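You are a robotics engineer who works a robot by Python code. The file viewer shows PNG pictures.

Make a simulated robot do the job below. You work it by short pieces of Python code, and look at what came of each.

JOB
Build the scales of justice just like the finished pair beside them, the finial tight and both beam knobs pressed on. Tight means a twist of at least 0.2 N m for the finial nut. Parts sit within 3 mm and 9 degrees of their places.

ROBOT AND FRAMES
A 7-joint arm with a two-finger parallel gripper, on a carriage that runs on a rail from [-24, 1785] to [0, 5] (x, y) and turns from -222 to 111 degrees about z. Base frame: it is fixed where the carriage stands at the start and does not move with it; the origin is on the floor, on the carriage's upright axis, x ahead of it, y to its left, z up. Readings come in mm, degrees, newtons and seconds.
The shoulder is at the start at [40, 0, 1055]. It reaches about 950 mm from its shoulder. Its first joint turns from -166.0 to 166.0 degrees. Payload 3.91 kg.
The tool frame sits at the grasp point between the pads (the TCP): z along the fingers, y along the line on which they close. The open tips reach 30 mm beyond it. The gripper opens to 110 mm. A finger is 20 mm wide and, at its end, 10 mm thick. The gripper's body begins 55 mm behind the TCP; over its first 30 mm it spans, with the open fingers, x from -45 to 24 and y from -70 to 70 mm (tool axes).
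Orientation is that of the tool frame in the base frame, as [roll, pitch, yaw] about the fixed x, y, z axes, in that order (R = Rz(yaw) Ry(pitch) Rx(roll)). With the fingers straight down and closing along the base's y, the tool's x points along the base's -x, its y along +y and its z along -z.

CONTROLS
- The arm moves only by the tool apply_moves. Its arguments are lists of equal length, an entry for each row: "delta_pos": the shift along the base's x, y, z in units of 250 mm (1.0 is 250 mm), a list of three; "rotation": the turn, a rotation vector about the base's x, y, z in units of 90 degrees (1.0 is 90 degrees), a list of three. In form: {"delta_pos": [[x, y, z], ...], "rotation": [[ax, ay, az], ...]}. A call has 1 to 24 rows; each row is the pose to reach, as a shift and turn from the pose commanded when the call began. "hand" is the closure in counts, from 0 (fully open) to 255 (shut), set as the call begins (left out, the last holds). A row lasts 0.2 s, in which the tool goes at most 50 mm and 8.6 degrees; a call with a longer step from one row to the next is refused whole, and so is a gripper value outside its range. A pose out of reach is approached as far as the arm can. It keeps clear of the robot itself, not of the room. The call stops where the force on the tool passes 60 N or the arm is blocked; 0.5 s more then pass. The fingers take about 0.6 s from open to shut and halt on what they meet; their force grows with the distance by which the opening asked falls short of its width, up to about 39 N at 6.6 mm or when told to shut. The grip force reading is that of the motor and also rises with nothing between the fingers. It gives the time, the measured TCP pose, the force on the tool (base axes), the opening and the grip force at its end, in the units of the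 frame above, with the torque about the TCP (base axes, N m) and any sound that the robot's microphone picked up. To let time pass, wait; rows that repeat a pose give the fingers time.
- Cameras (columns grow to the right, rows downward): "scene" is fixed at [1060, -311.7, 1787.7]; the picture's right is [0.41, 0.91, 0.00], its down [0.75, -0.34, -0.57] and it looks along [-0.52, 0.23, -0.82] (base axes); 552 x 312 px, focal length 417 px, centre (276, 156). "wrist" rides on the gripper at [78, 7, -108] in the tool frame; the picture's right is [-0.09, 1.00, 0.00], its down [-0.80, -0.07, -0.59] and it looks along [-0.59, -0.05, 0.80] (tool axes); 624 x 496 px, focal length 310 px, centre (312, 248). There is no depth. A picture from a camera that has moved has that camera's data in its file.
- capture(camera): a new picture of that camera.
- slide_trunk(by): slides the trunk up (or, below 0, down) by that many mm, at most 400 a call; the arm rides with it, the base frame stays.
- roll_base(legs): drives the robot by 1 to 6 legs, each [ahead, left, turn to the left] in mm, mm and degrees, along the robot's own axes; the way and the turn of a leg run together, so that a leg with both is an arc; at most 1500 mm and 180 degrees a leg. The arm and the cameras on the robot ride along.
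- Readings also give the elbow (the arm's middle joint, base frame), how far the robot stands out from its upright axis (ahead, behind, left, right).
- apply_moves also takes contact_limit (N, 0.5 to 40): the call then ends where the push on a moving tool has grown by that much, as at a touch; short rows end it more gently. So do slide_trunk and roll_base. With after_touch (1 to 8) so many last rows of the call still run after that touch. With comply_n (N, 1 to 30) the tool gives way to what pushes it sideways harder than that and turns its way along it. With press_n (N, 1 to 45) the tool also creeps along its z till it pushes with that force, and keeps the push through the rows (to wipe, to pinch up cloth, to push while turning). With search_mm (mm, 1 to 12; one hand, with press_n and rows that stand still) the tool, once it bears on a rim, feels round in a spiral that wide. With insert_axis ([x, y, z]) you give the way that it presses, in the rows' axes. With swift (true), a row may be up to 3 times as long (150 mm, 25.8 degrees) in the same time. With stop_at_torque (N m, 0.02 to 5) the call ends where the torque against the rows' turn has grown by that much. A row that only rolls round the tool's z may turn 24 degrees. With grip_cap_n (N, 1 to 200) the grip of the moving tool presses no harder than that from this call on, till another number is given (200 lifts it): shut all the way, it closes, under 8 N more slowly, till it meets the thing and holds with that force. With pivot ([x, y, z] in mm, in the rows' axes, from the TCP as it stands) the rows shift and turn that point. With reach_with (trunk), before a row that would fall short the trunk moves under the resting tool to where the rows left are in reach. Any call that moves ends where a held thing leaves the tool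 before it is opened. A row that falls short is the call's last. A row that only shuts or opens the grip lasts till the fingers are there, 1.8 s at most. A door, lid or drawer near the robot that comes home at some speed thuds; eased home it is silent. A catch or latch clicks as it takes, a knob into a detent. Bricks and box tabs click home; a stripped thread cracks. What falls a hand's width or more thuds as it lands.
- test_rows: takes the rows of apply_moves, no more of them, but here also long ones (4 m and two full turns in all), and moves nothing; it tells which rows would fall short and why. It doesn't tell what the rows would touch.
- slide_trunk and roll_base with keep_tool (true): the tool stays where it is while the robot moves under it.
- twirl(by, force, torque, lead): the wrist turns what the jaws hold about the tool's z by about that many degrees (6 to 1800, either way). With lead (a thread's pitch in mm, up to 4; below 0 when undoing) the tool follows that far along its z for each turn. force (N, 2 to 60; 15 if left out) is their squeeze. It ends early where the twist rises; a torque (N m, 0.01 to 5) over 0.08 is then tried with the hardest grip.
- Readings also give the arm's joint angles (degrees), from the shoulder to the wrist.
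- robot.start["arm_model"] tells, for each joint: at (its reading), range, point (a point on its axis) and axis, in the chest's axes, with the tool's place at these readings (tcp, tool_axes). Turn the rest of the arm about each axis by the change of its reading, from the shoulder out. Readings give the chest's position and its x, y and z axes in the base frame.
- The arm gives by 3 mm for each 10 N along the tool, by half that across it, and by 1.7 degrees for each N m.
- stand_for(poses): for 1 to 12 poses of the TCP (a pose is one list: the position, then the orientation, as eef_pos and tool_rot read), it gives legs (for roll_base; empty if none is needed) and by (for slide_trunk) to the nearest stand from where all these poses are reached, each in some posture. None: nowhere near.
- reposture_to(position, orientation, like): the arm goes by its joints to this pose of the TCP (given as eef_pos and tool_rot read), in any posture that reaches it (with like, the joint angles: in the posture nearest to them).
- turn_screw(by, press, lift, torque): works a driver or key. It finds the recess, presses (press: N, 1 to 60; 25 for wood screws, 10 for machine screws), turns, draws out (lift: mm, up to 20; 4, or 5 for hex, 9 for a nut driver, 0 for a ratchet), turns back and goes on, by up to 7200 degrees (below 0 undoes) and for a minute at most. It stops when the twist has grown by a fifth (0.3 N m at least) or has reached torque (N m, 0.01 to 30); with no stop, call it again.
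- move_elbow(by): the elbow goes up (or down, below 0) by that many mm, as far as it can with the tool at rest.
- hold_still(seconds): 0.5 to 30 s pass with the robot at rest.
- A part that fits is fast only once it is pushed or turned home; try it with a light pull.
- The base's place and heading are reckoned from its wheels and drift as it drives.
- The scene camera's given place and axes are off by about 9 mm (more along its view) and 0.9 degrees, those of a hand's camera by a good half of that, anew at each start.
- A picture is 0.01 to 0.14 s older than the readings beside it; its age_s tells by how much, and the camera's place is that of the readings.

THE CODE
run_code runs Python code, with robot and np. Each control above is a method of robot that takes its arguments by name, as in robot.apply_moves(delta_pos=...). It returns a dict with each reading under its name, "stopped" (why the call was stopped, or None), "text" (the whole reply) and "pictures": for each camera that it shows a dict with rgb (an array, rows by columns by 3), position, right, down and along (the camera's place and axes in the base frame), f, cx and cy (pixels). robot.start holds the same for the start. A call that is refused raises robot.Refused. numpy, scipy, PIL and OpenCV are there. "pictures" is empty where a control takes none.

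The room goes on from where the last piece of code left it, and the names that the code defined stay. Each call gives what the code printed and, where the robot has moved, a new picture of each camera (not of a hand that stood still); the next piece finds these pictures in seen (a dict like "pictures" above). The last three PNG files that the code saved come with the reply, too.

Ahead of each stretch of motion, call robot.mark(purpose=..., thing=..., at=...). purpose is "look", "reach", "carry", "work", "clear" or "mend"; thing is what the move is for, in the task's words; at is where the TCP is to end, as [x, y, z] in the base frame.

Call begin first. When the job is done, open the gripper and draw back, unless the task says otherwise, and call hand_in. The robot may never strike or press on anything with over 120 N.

Request:
begin()

```text
The code runs in /workdir/runs/start0.
t: 0.0
eef_pos: [281.4, -320.9, 1088.3]
tool_rot: [-179.9, 0.1, -180.0]
contact_force: [0.0, -0.8, -0.9]
wrist_torque: [-0.02, -0.03, 0.0]
width: 110.0
finger_force: 0.0
joint angles: [54.0, 4.6, 1.0, 113.8, -0.1, 61.7, -52.9]
elbow: [80.9, -54.1, 1432.1]
trunk travel left (down, up): [-500.0, 90.0]
robot x, y, heading: [1.9, -1.1, -0.0]
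stands out: [338.0, 209.0, 1996.0, 392.0]
chest position: [0.6, 0.1, 1055.5]
chest axes: [[1.0, 0.0, 0.0], [0.0, 1.0, 0.0], [0.0, 0.0, 1.0]]
at 0 s; pictures: scene, wrist
```

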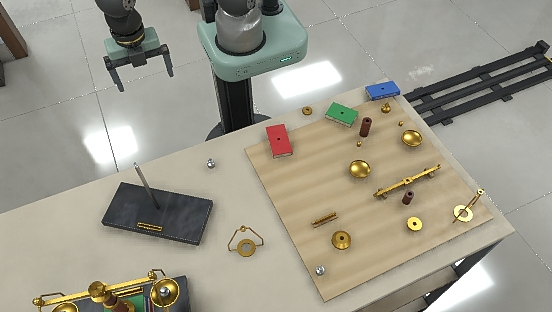

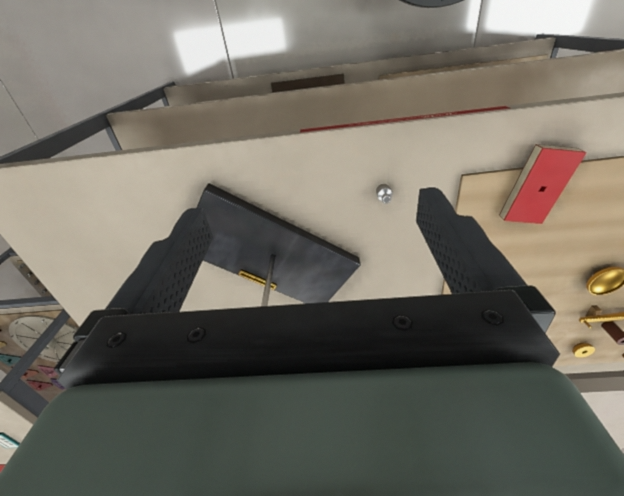

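```python
from PIL import Image
import cv2, json
print(robot.start.keys())
for k,v in robot.start.items():
    if k not in ('pictures','text'): print(k, v)
for c,p in robot.start['pictures'].items():
    print(c, {k:(v if k!='rgb' else v.shape) for k,v in p.items()})
def up(p, name, box=None, s=3):
    im = p['rgb']
    if box: im = im[box[1]:box[3], box[0]:box[2]]
    im = cv2.resize(im, None, fx=s, fy=s, interpolation=cv2.INTER_CUBIC)
    Image.fromarray(im).save(name)
P0 = robot.start['pictures']
up(P0['scene'],'s.png',s=3)
up(P0['scene'],'s2.png',(230,70,530,310),s=5)
up(P0['scene'],'s3.png',(0,140,280,312),s=5)
```

```text
dict_keys(['stopped', 'text', 't', 'eef_pos', 'tool_rot', 'contact_force', 'wrist_torque', 'width', 'finger_force', 'joint angles', 'elbow', 'trunk travel left (down, up)', 'robot x, y, heading', 'stands out', 'chest position', 'chest axes', 'pictures', 'arm_model'])
stopped None
t 0.0
eef_pos [281.4, -320.9, 1088.3]
tool_rot [-179.9, 0.1, -180.0]
contact_force [0.0, -0.8, -0.9]
wrist_torque [-0.02, -0.03, 0.0]
width 110.0
finger_force 0.0
joint angles [54.0, 4.6, 1.0, 113.8, -0.1, 61.7, -52.9]
elbow [80.9, -54.1, 1432.1]
trunk travel left (down, up) [-500.0, 90.0]
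robot x, y, heading [1.9, -1.1, -0.0]
stands out [338.0, 209.0, 1996.0, 392.0]
chest position [0.6, 0.1, 1055.5]
chest axes [[1.0, 0.0, 0.0], [0.0, 1.0, 0.0], [0.0, 0.0, 1.0]]
arm_model {'at': [53.97, 4.58, 1.03, 113.76, -0.1, 61.66, -52.9], 'range': [[-164.0, 164.0], [-84.0, 118.0], [-147.0, 147.0], [2.0, 147.0], [-164.0, 164.0], [-115.0, 115.0], [-172.0, 172.0]], 'point': [[40.0, 0.0, -160.0], [40.0, 0.0, 0.0], [45.3, -7.4, 113.6], [80.5, -54.6, 375.8], [152.5, -149.8, 354.4], [282.5, -321.7, 238.2], [282.4, -321.7, 168.2]], 'axis': [[0.0, 0.0, -1.0], [0.8087, 0.5883, 0.0], [0.0469, -0.0645, 0.9968], [0.7981, 0.6026, 0.0014], [0.5309, -0.702, -0.4746], [0.7975, 0.6033, -0.0002], [-0.0001, -0.0001, -1.0]], 'slides': [False, False, False, False, False, False, False], 'tcp': [282.4, -321.7, 33.2], 'tool_axes': [[-1.0, 0.0, 0.0001], [0.0, 1.0, -0.0001], [-0.0001, -0.0001, -1.0]]}
scene {'position': array([1060. , -311.7, 1787.7]), 'right': array([0.4089, 0.9126, 0.    ]), 'down': array([ 0.7494, -0.3358, -0.5706]), 'along': array([-0.5207,  0.2333, -0.8212]), 'f': 417.3, 'cx': 276.0, 'cy': 156.0, 'age_s': 0.078, 'rgb': (312, 552, 3)}
wrist {'position': array([ 204.8, -315.5, 1198.5]), 'right': array([ 8.92e-02,  9.96e-01, -5.00e-04]), 'down': array([ 0.8006, -0.0714,  0.5948]), 'along': array([ 0.5924, -0.0535, -0.8039]), 'f': 310.1, 'cx': 312.0, 'cy': 248.0, 'age_s': 0.087, 'rgb': (496, 624, 3)}
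at 0 s; pictures: s.png, s2.png, s3.png
```

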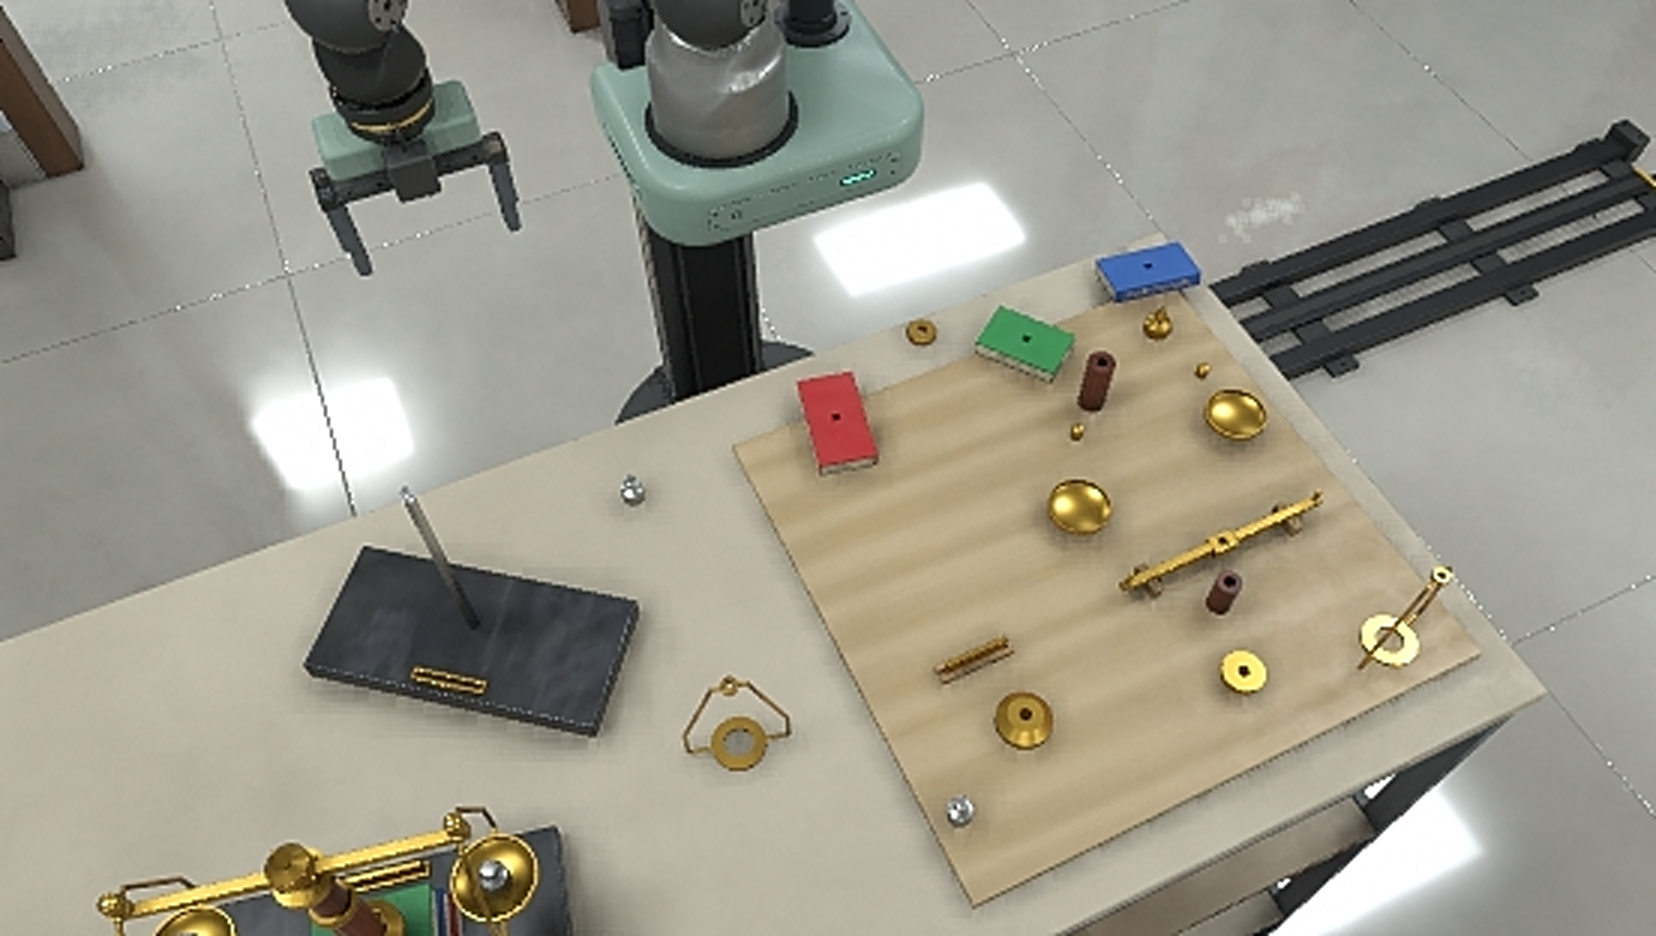

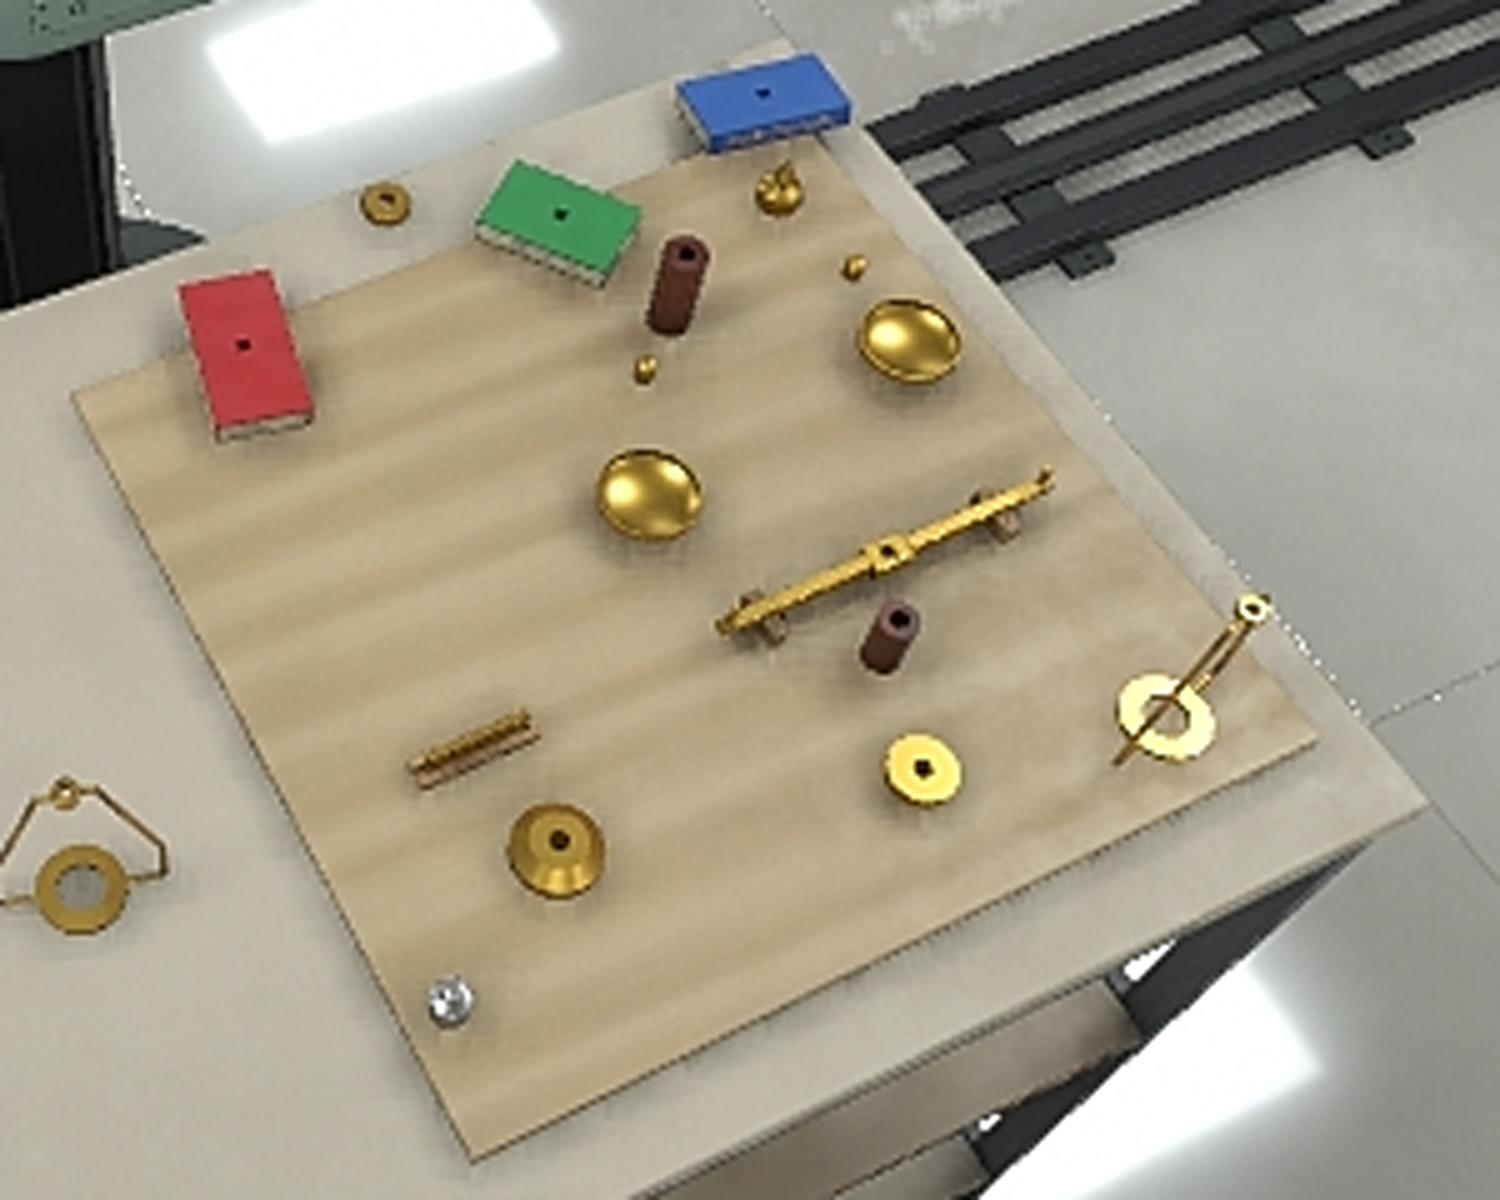

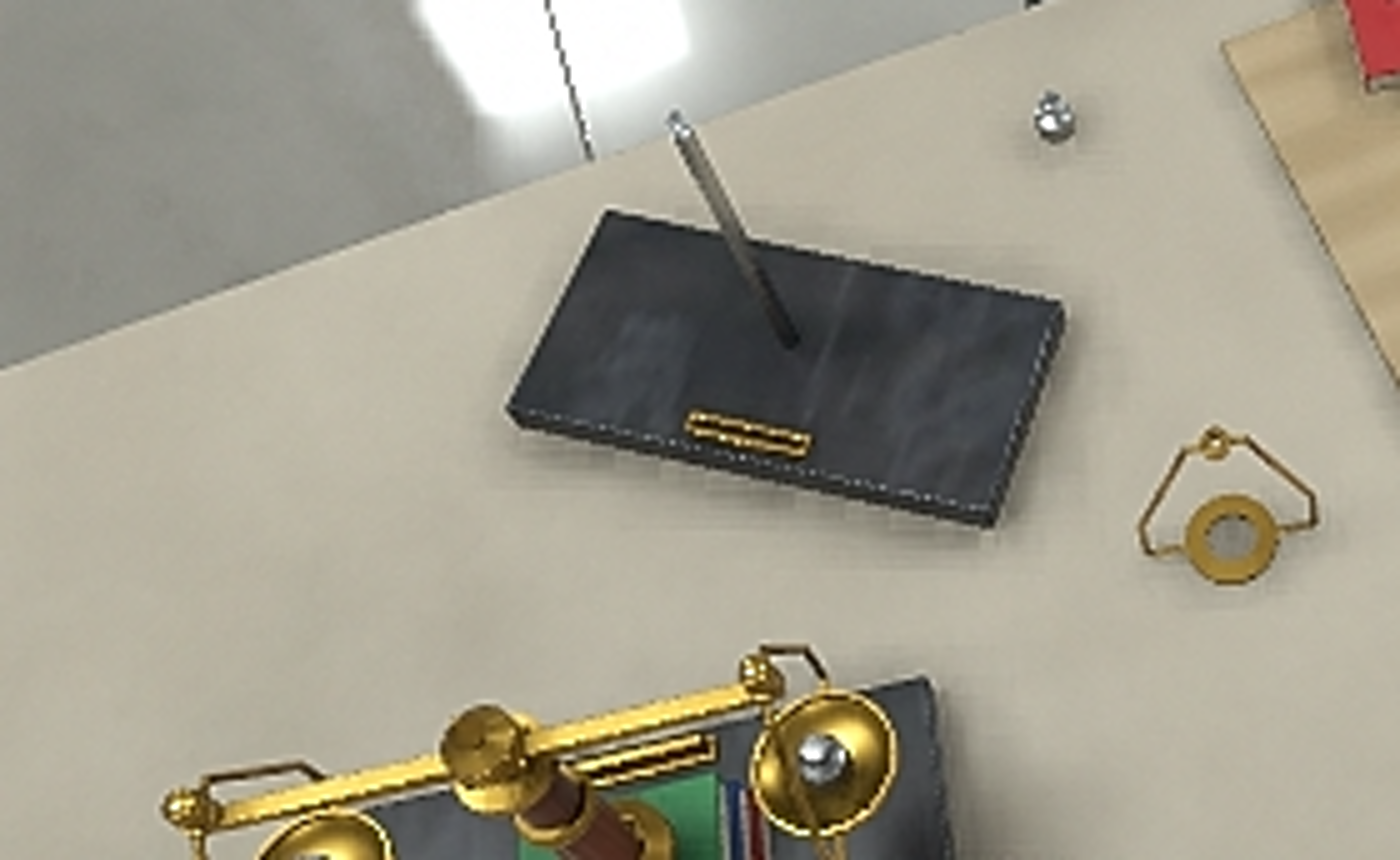

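```python
from scipy.spatial.transform import Rotation as Rot
np.set_printoptions(precision=1, suppress=True, linewidth=160)
def ray(p,u,v):
    d = p['along'] + p['right']*(u-p['cx'])/p['f'] + p['down']*(v-p['cy'])/p['f']
    return np.array(p['position'],float), d/np.linalg.norm(d)
def onz(p,u,v,z):
    o,d = ray(p,u,v); return o + d*(z-o[2])/d[2]
def tri(obs):
    A=np.zeros((3,3)); b=np.zeros(3)
    rs=[ray(*o) for o in obs]
    for o,d in rs:
        M=np.eye(3)-np.outer(d,d); A+=M; b+=M@o
    x=np.linalg.solve(A,b)
    return x, [round(float(np.linalg.norm(np.cross(x-o,d))),1) for o,d in rs]
def proj(p,X):
    X=np.asarray(X,float)-p['position']
    z=X@p['along']
    return np.stack([p['cx']+p['f']*(X@p['right'])/z, p['cy']+p['f']*(X@p['down'])/z],-1)
def grid(p,name,box,s=6,step=10,pts=None,gain=1.0,gamma=1.0):
    x0,y0,x1,y1=box
    im=p['rgb'][y0:y1,x0:x1]
    im=cv2.resize(im,None,fx=s,fy=s,interpolation=cv2.INTER_CUBIC)
    im=np.clip(255*(im/255.*gain)**gamma,0,255).astype(np.uint8).copy()
    for x in range((x0//step+1)*step,x1,step):
        X=int((x-x0+0.5)*s); cv2.line(im,(X,0),(X,8),(255,0,0),1); cv2.putText(im,str(x),(X-12,20),cv2.FONT_HERSHEY_SIMPLEX,0.4,(255,0,0),1)
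    for y in range((y0//step+1)*step,y1,step):
        Y=int((y-y0+0.5)*s); cv2.line(im,(0,Y),(8,Y),(255,0,0),1); cv2.putText(im,str(y),(10,Y+4),cv2.FONT_HERSHEY_SIMPLEX,0.4,(255,0,0),1)
    if pts is not None:
        for q in np.atleast_2d(pts):
            cv2.circle(im,(int((q[0]-x0+0.5)*s),int((q[1]-y0+0.5)*s)),2,(0,255,255),-1)
    Image.fromarray(im).save(name)
S=P0['scene'];W=P0['wrist']
print('weight',tri([(S,210.5,163.5),(W,384.5,193)]))
print('red hole',tri([(S,278.3,138.7),(W,542.5,188.5)]))
print('board corner',tri([(S,244.5,148.7),(W,462,175)]))
print('base corner',tri([(S,121.5,182),(W,209,184)]))
print('base corner2',tri([(S,212.5,200.5),(W,360,258)]))
print('rod foot',tri([(S,158.3,209),(W,273,257)]))
print('disc',tri([(S,414,223.5),(W,584,350)]))
grid(W,'w.png',(170,130,624,380),s=3,step=20)
```

```text
weight (array([ 399.3, -225.1,  823.1]), [10.9, 10.9])
red hole (array([407.2, -20.2, 829.6]), [11.7, 11.7])
board corner (array([ 386.9, -119.7,  812.6]), [12.9, 12.9])
base corner (array([ 361.7, -456.1,  833.7]), [4.7, 4.7])
base corner2 (array([ 509.5, -257.8,  820.6]), [10.3, 10.3])
rod foot (array([ 482.9, -390.6,  836.7]), [7.9, 7.9])
disc (array([784.7, 187.7, 822.9]), [7.9, 7.9])
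at 0 s; pictures: w.png
```

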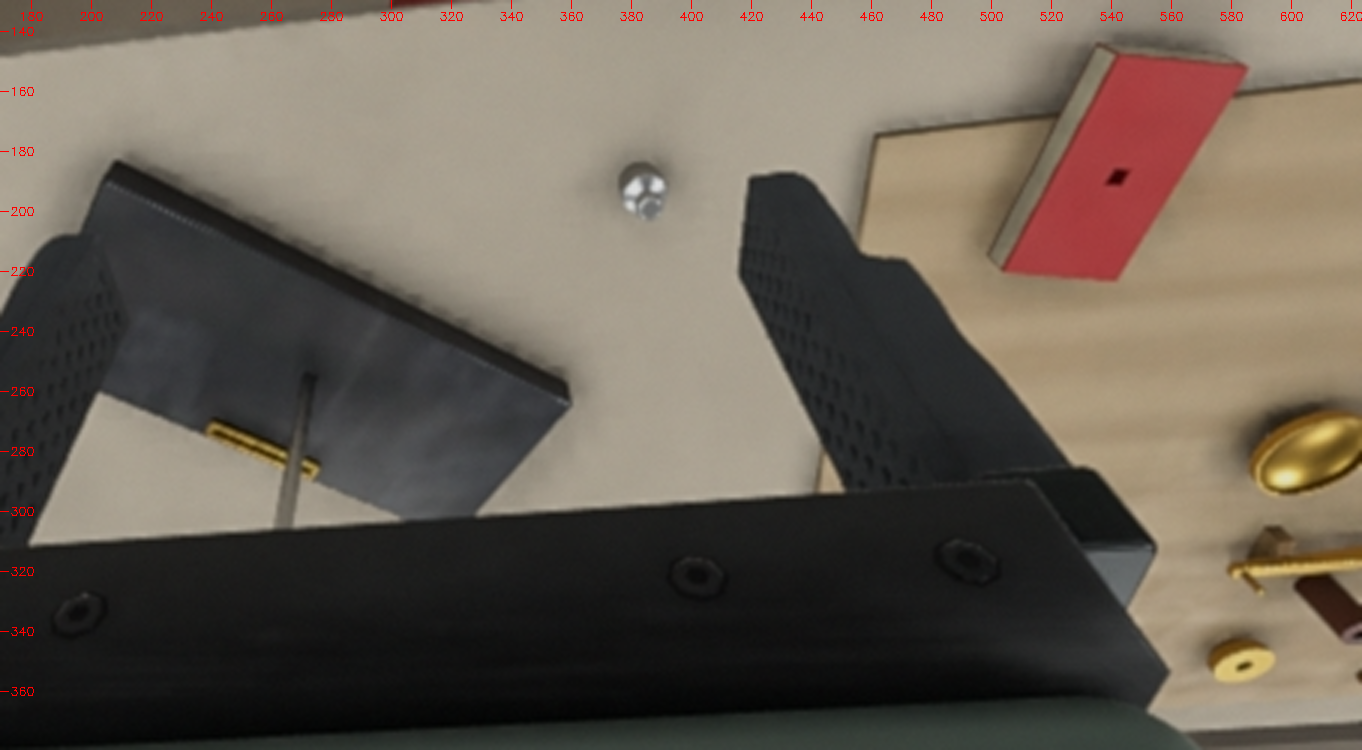

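```python
sp = dict(red=(278.3,138.7,18),green=(341.7,112.5,18),blue=(382.3,88.3,18),collar=(306.7,110,8),finial=(385.5,108,12),colL=(363.5,134,2),colS=(406,202,2),
 knobA=(358.7,143.5,6),knobB=(400.5,123,6),panA=(359.5,168.5,12),panB=(411.5,138,12),beam=(407.3,180.3,25),disc=(414,223.3,10),foot=(341,240,8),
 wA=(210.5,163.5,10),wB=(319.7,270,10),plate=(324,219,10),hangA=(246,247.3,4),hangB=(463,213,4),rod=(158.3,209,15),modelbase=(186,275.5,15),modelcol=(130,308,70))
for k,(u,v,h) in sp.items():
    X=onz(S,u,v,812+h); print(k,X, 'r=%.0f'%np.hypot(X[0]-40,X[1]))
for h in (150,180,200,220,250):
    print(h,'rodtop',onz(S,135,163,812+h),'model top',onz(S,96.5,289,812+h), onz(S,37,301,812+h-30),onz(S,152,274.5,812+h-30))
for c in [(515,230),(392,78),(0,214),(244.5,148.7),(324.5,302),(493,218)]: print(c,onz(S,*c,812))
```

```text
red [400.1  -8.8 830. ] r=360
green [388.1 206.3 830. ] r=405
blue [352.7 372.1 830. ] r=486
collar [328.5 118.9 820. ] r=312
finial [422.8 340.6 824. ] r=512
colL [476.  232.8 814. ] r=494
colS [717.8 217.6 814. ] r=712
knobA [502.7 199.9 818. ] r=504
knobB [487.8 353.2 818. ] r=570
panA [581.3 154.9 824. ] r=563
panB [551.6 346.6 824. ] r=618
beam [672.3 245.6 837. ] r=678
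disc [780.2 196.9 822. ] r=766
foot [743.5   6.6 820. ] r=704
wA [ 396.3 -214.1  822. ] r=416
wB [790.  -77.3 822. ] r=754
plate [676.3  -5.6 822. ] r=636
hangA [ 663.4 -214.9  816. ] r=659
hangB [805.9 332.8 816. ] r=835
rod [ 478.6 -383.5  827. ] r=583
modelbase [ 675.3 -369.9  827. ] r=735
modelcol [ 716. -495.  882.] r=838
150 rodtop [ 417.7 -391.9  962. ] model top [ 683.2 -530.9  962. ] [ 644.9 -652.5  932. ] [ 686.3 -427.7  932. ]
180 rodtop [ 441. -389.  992.] model top [ 696.9 -522.9  992. ] [ 659.5 -640.6  962. ] [ 699.4 -423.6  962. ]
200 rodtop [ 456.6 -387.  1012. ] model top [ 706.  -517.6 1012. ] [ 669.2 -632.6  982. ] [ 708.1 -420.9  982. ]
220 rodtop [ 472.1 -385.1 1032. ] model top [ 715.1 -512.3 1032. ] [ 678.9 -624.6 1002. ] [ 716.9 -418.2 1002. ]
250 rodtop [ 495.4 -382.2 1062. ] model top [ 728.8 -504.3 1062. ] [ 693.4 -612.7 1032. ] [ 730.  -414.1 1032. ]
(515, 230) [897.5 425.  812. ]
(392, 78) [312.9 439.  812. ]
(0, 214) [ 315.7 -763.5  812. ]
(244.5, 148.7) [ 380.8 -106.9  812. ]
(324.5, 302) [858.3 -99.6 812. ]
(493, 218) [848.1 396.9 812. ]
at 0 s; pictures: none, as the robot has not moved
```

```python
from scipy.spatial.transform import Slerp
RD=np.diag([-1.,1,-1])
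def Rz(a): return Rot.from_euler('z',a,degrees=True).as_matrix()
def Ry(a): return Rot.from_euler('y',a,degrees=True).as_matrix()
def Rx(a): return Rot.from_euler('x',a,degrees=True).as_matrix()
def ori(yaw,tilt=0): return Rz(yaw)@Ry(-tilt)@RD
def Rof(r): return Rot.from_euler('xyz',r['tool_rot'],degrees=True).as_matrix()
def rpy(R): return Rot.from_matrix(R).as_euler('xyz',degrees=True)
class St: pass
st=St(); st.p=np.array(robot.start['eef_pos']); st.R=Rof(robot.start); st.last=robot.start
LOG=[dict(p=st.p.copy(),R=st.R.copy(),pics=P0,width=110.0,tag='start')]
def ang(Ra,Rb): return np.degrees(Rot.from_matrix(Rb@Ra.T).magnitude())
def plan(wps,v=45,w=8.0,ease=True,p0=None,R0=None):
    # waypoints [(p,R)], corners rounded a little; returns list of poses
    p0=st.p if p0 is None else p0; R0=st.R if R0 is None else R0
    ps=[np.array(p0,float)];Rs=[R0]
    for p,R in wps:
        ps.append(np.array(p,float)); Rs.append(Rs[-1] if R is None else R)
    seg=[max(np.linalg.norm(ps[i+1]-ps[i])/v, ang(Rs[i],Rs[i+1])/w,1e-6) for i in range(len(wps))]
    T=np.r_[0,np.cumsum(seg)]; tot=T[-1]
    if ease and tot>1.5:
        n=int(np.ceil(tot+1.0)); wt=np.ones(n); wt[0]=0.6; wt[-1]=0.4
        ts=np.cumsum(wt)/wt.sum()*tot
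    else:
        n=max(1,int(np.ceil(tot))); ts=np.arange(1,n+1)/n*tot
    ts=np.minimum(ts,tot)
    sl=Slerp(T,Rot.from_matrix(np.array(Rs)))
    P=np.array(ps)
    return [(np.array([np.interp(t,T,P[:,k]) for k in range(3)]), sl(t).as_matrix()) for t in ts]
def rows(poses,p0=None,R0=None):
    p0=st.p if p0 is None else p0; R0=st.R if R0 is None else R0
    dp=[((p-p0)/250).tolist() for p,R in poses]
    ro=[(Rot.from_matrix(R@R0.T).as_rotvec(degrees=True)/90).tolist() for p,R in poses]
    return dp,ro
def rep(r):
    print('t',r.get('t'),'pos',r['eef_pos'],'rot',r['tool_rot'],'F',r['contact_force'],'T',r['wrist_torque'],'w',r['width'],'ff',r['finger_force'],'stopped',r['stopped'])
    print('   q',r['joint angles'],'elbow',r['elbow'], 'trunk',r['trunk travel left (down, up)'], {k:v for k,v in r.items() if k not in robot.start})
def note(r,tag=''):
    st.last=r
    if r.get('pictures'):
        LOG.append(dict(p=np.array(r['eef_pos']),R=Rof(r),pics=r['pictures'],width=r['width'],tag=tag,q=r['joint angles']))
def sync(r):
    st.p=np.array(r['eef_pos'],float); st.R=Rof(r)
def run(poses,tag='',quiet=False,**kw):
    r=None
    for i in range(0,len(poses),24):
        ch=poses[i:i+24]
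        dp,ro=rows(ch)
        r=robot.apply_moves(delta_pos=dp,rotation=ro,**kw)
        note(r,tag)
        if r['stopped'] or 'press_n' in kw or 'comply_n' in kw:
            sync(r)
            if r['stopped']: break
        else:
            st.p,st.R=ch[-1][0].copy(),ch[-1][1].copy()
    if not quiet: rep(r); print('   cmd',st.p,'err',np.array(r['eef_pos'])-st.p,'rot err %.2f'%ang(st.R,Rof(r)),'log',len(LOG)-1)
    return r
def go(wps,v=45,w=8.0,tag='',ease=True,**kw): return run(plan(wps,v,w,ease),tag,**kw)
def test(wps):
    dp,ro=rows([(np.array(p,float),R) for p,R in wps]); r=robot.test_rows(delta_pos=dp,rotation=ro); print(r['text']); return r
R1=ori(0,40)
wps=[((400,-440,1125),ori(0,18)),((560,-520,1080),R1)]
test(wps)
robot.mark(purpose='look',thing='finished pair of scales',at=[560,-520,1080])
r=go(wps,tag='model1')
print(r['text'])
up(r['pictures']['wrist'],'w.png',(100,0,524,320),s=4)
```

```text
every row is in reach
t 2.3 pos [562.7, -522.5, 1080.1] rot [179.7, 39.7, 180.0] F [0.0, 0.4, 0.3] T [-0.01, 0.0, -0.02] w 110.0 ff 0.0 stopped None
   q [58.3, 45.7, 10.1, 59.6, 29.9, 53.6, -66.4] elbow [201.2, -250.2, 1293.0] trunk [-500.0, 90.0] {"joints allow a turn about the tool's z of": [250.0, -140.0]}
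   cmd [ 560. -520. 1080.] err [ 2.7 -2.5  0.1] rot err 0.42 log 0
t: 2.3
eef_pos: [562.7, -522.5, 1080.1]
tool_rot: [179.7, 39.7, 180.0]
contact_force: [0.0, 0.4, 0.3]
wrist_torque: [-0.01, 0.0, -0.02]
width: 110.0
finger_force: 0.0
joint angles: [58.3, 45.7, 10.1, 59.6, 29.9, 53.6, -66.4]
elbow: [201.2, -250.2, 1293.0]
joints allow a turn about the tool's z of: [250.0, -140.0]
trunk travel left (down, up): [-500.0, 90.0]
robot x, y, heading: [1.9, -1.0, -0.0]
stands out: [589.0, 209.0, 1996.0, 594.0]
chest position: [0.5, 0.3, 1055.5]
chest axes: [[1.0, 0.0, 0.0001], [0.0, 1.0, -0.0001], [-0.0001, 0.0001, 1.0]]
Traceback (most recent call last):
  File "code4", line 68, in <module>
    up(r['pictures']['wrist'],'w.png',(100,0,524,320),s=4)
       ~~~~~~~~~~~~~^^^^^^^^^
KeyError: 'wrist'
at 2 s; pictures: scene, wrist
```

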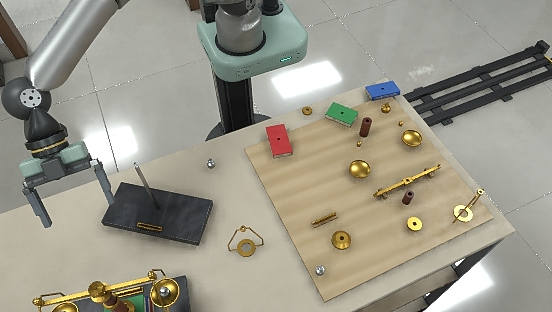

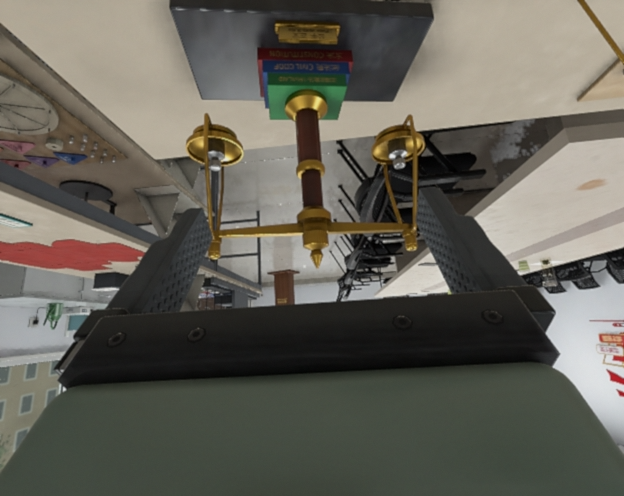

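```python
def snap(tag='',scene=True):
    r=robot.capture(camera='wrist'); pics=dict(r['pictures'])
    if scene:
        r2=robot.capture(camera='scene'); pics.update(r2['pictures'])
    rr = r if 'eef_pos' in r else st.last
    LOG.append(dict(p=np.array(rr['eef_pos']),R=Rof(rr),pics=pics,width=rr['width'],tag=tag,q=rr['joint angles']))
    print('snap',len(LOG)-1,tag,rr['eef_pos'],rr['tool_rot'], 'eef_pos' in r)
    return pics['wrist']
W1=snap('model1')
print({k:v for k,v in W1.items() if k!='rgb'})
def upr(p,name,box,s=4,gamma=0.8):
    im=p['rgb'][box[1]:box[3],box[0]:box[2]]
    im=cv2.resize(im,None,fx=s,fy=s,interpolation=cv2.INTER_CUBIC)[::-1,::-1]
    Image.fromarray((255*(im/255.)**gamma).astype(np.uint8)).save(name)
upr(W1,'w.png',(160,0,450,280),s=5)
upr(W1,'w2.png',(240,0,380,130),s=10,gamma=0.6)
print(robot.capture(camera='wrist')['text'])
```

```text
snap 1 model1 [562.7, -522.5, 1080.1] [179.7, 39.7, 180.0] False
{'position': array([ 433.3, -517.1, 1114.4]), 'right': array([0.1, 1. , 0.1]), 'down': array([ 0.2, -0.1,  1. ]), 'along': array([ 1. , -0. , -0.2]), 'f': 310.1, 'cx': 312.0, 'cy': 248.0, 'age_s': 0.082}
taken
at 2 s; pictures: w.png, w2.png
```

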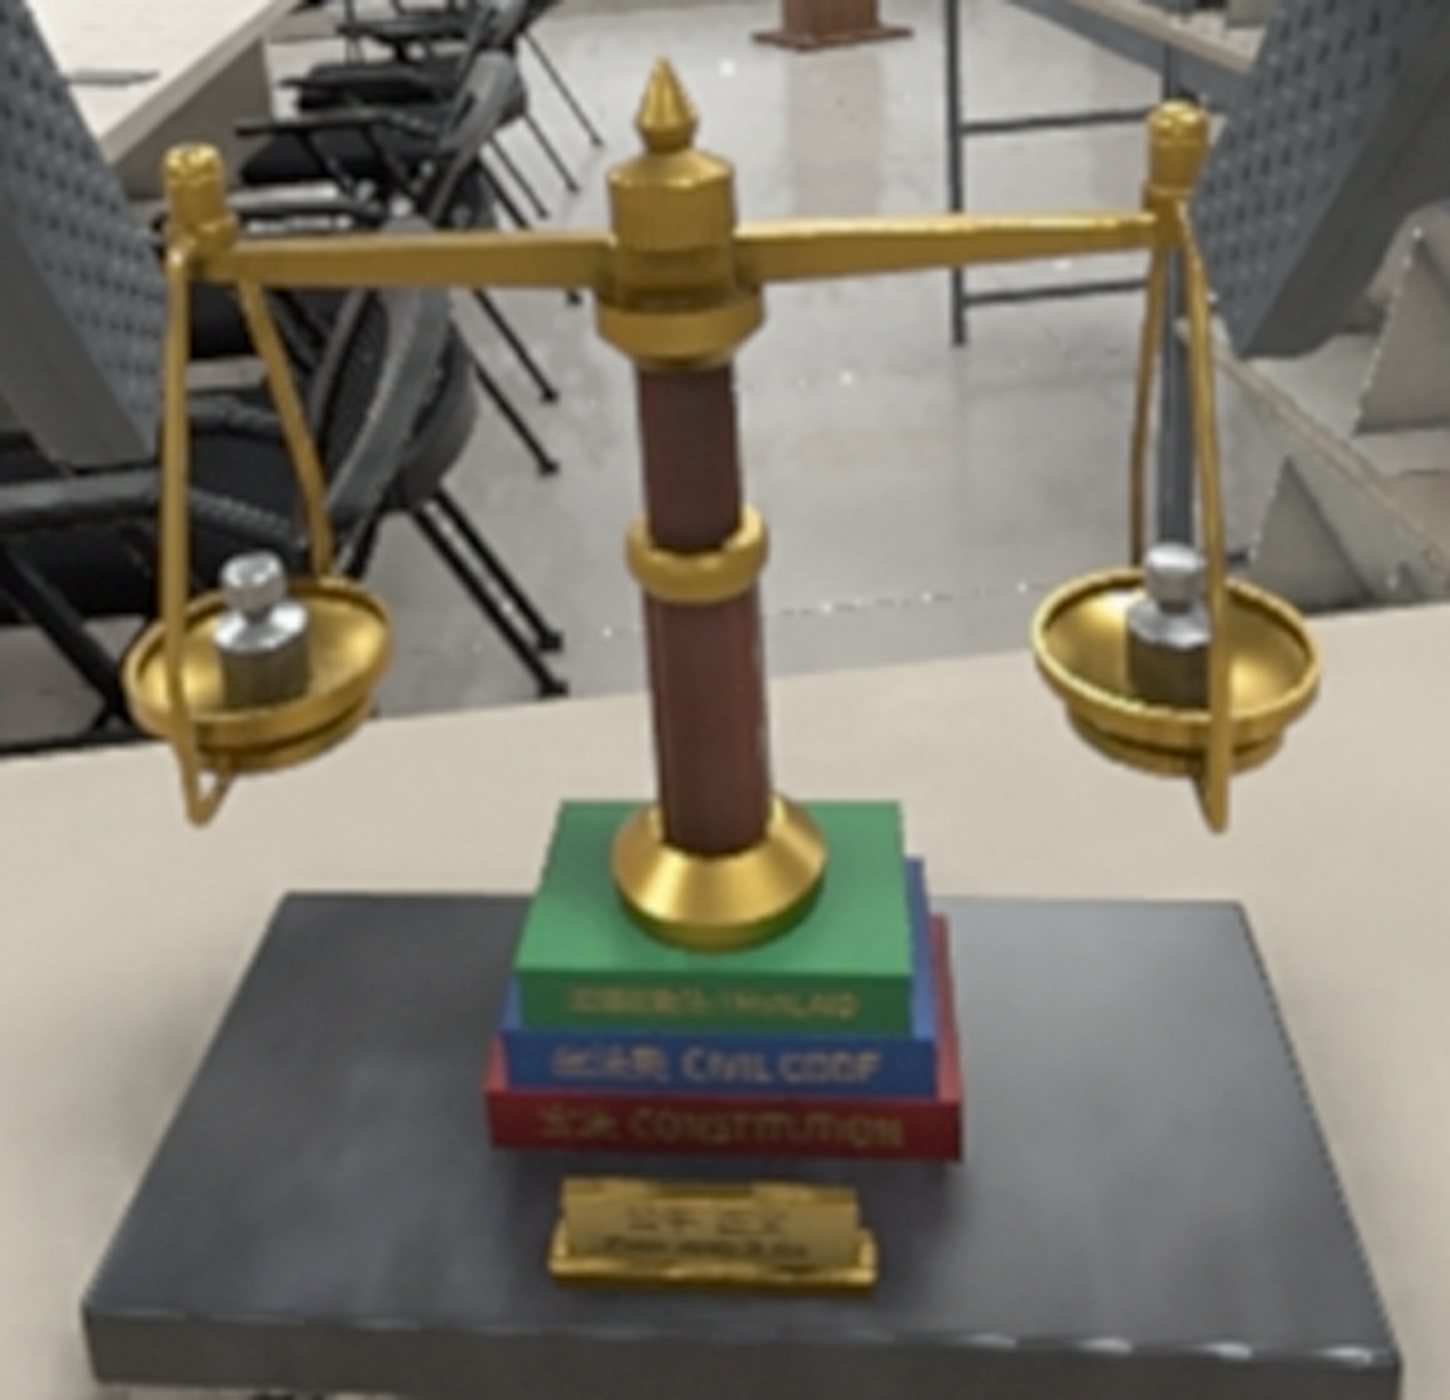

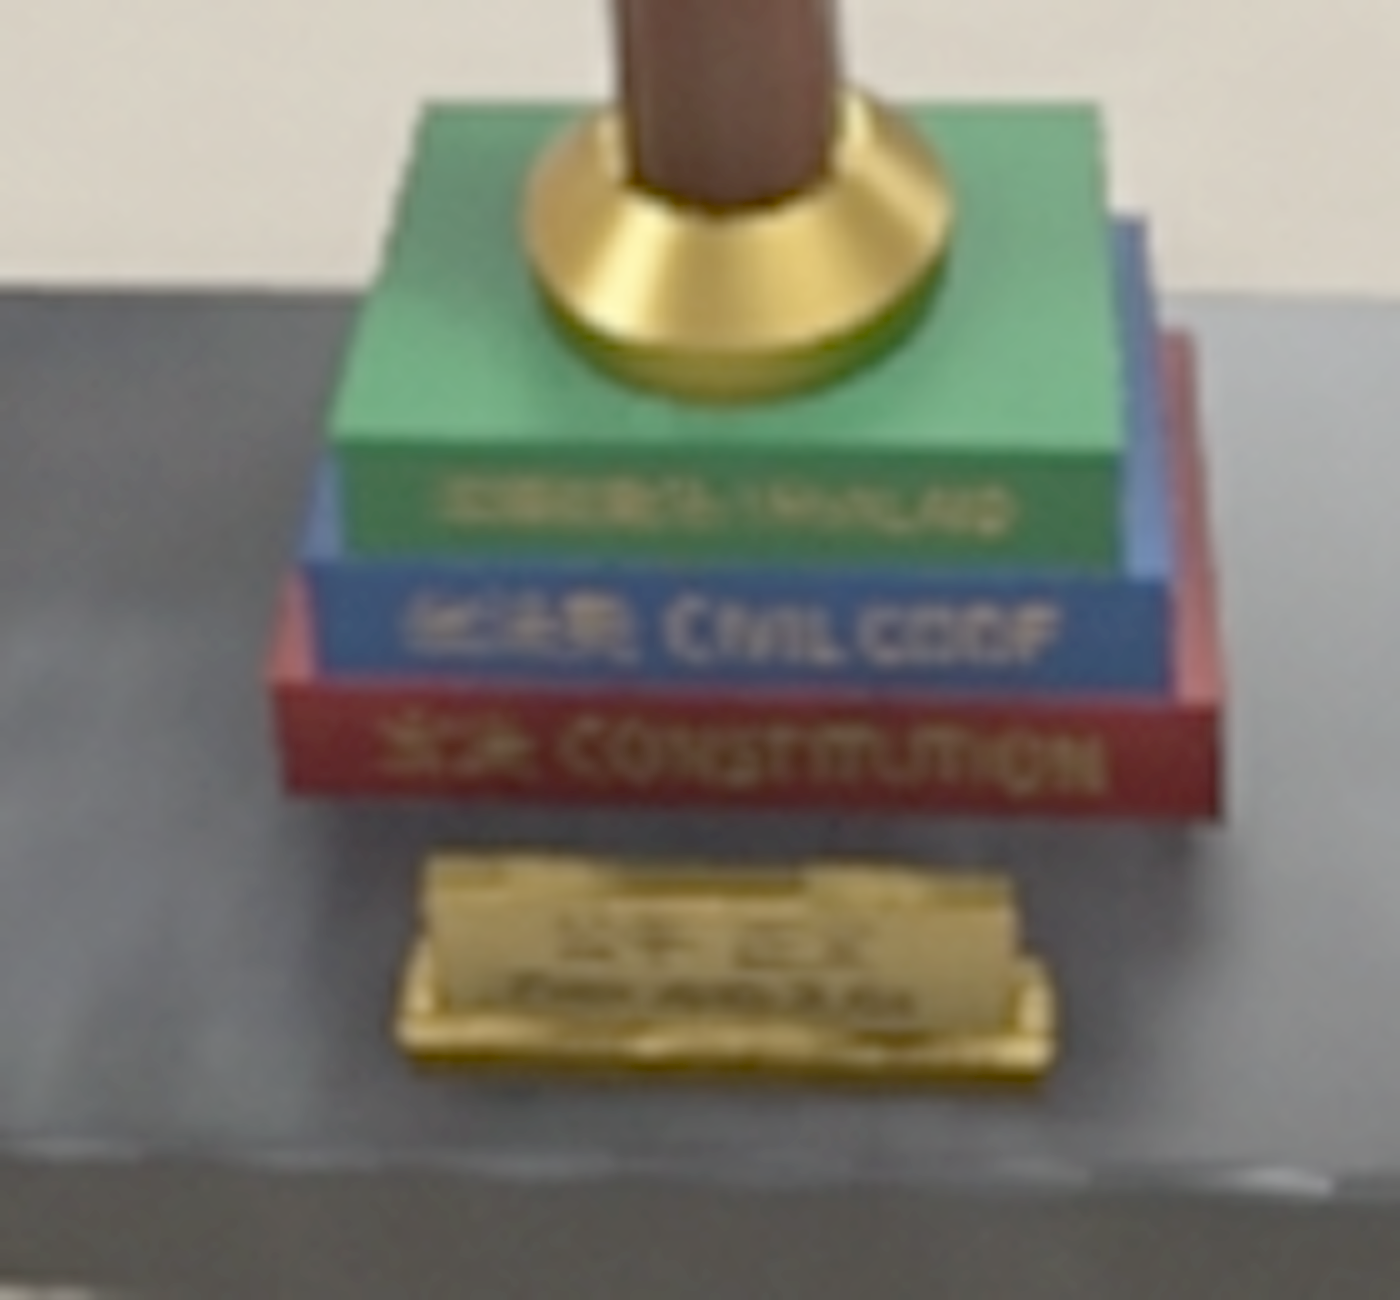

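```python
np.set_printoptions(precision=2, suppress=True, linewidth=160)
def camR(p): return np.stack([p['right'],p['down'],p['along']],1)
for L in LOG:
    w=L['pics']['wrist']; print(L['R'].T@(w['position']-L['p'])); print(np.round(L['R'].T@camR(w),4).tolist())
def avg(cam,n=8):
    ps=[robot.capture(camera=cam)['pictures'][cam] for i in range(n)]
    p=dict(ps[-1]); p['rgb']=np.mean([q['rgb'].astype(float) for q in ps],0).round().astype(np.uint8)
    print('cam pos spread',np.ptp([q['position'] for q in ps],axis=0), ps[0]['position'])
    return p
W1=avg('wrist'); S1=avg('scene',12)
LOG[1]['pics']={'wrist':W1,'scene':S1}
grid(W1,'w.png',(160,0,450,150),s=5,gamma=0.8)
grid(W1,'w2.png',(170,130,440,280),s=5,gamma=0.8)
grid(S1,'s.png',(290,70,500,260),s=7)
```

```text
[  76.41    5.21 -110.34]
[[-0.0892, -0.8016, -0.591], [0.996, -0.0724, -0.0521], [-0.0011, -0.5933, 0.805]]
[  77.65    5.97 -109.02]
[[-0.0874, -0.8017, -0.5914], [0.9961, -0.0706, -0.0515], [-0.0005, -0.5937, 0.8047]]
cam pos spread [0. 0. 0.] [ 433.3 -517.1 1114.4]
cam pos spread [0. 0. 0.] [1060.  -311.7 1787.7]
at 2 s; pictures: w.png, w2.png, s.png
```

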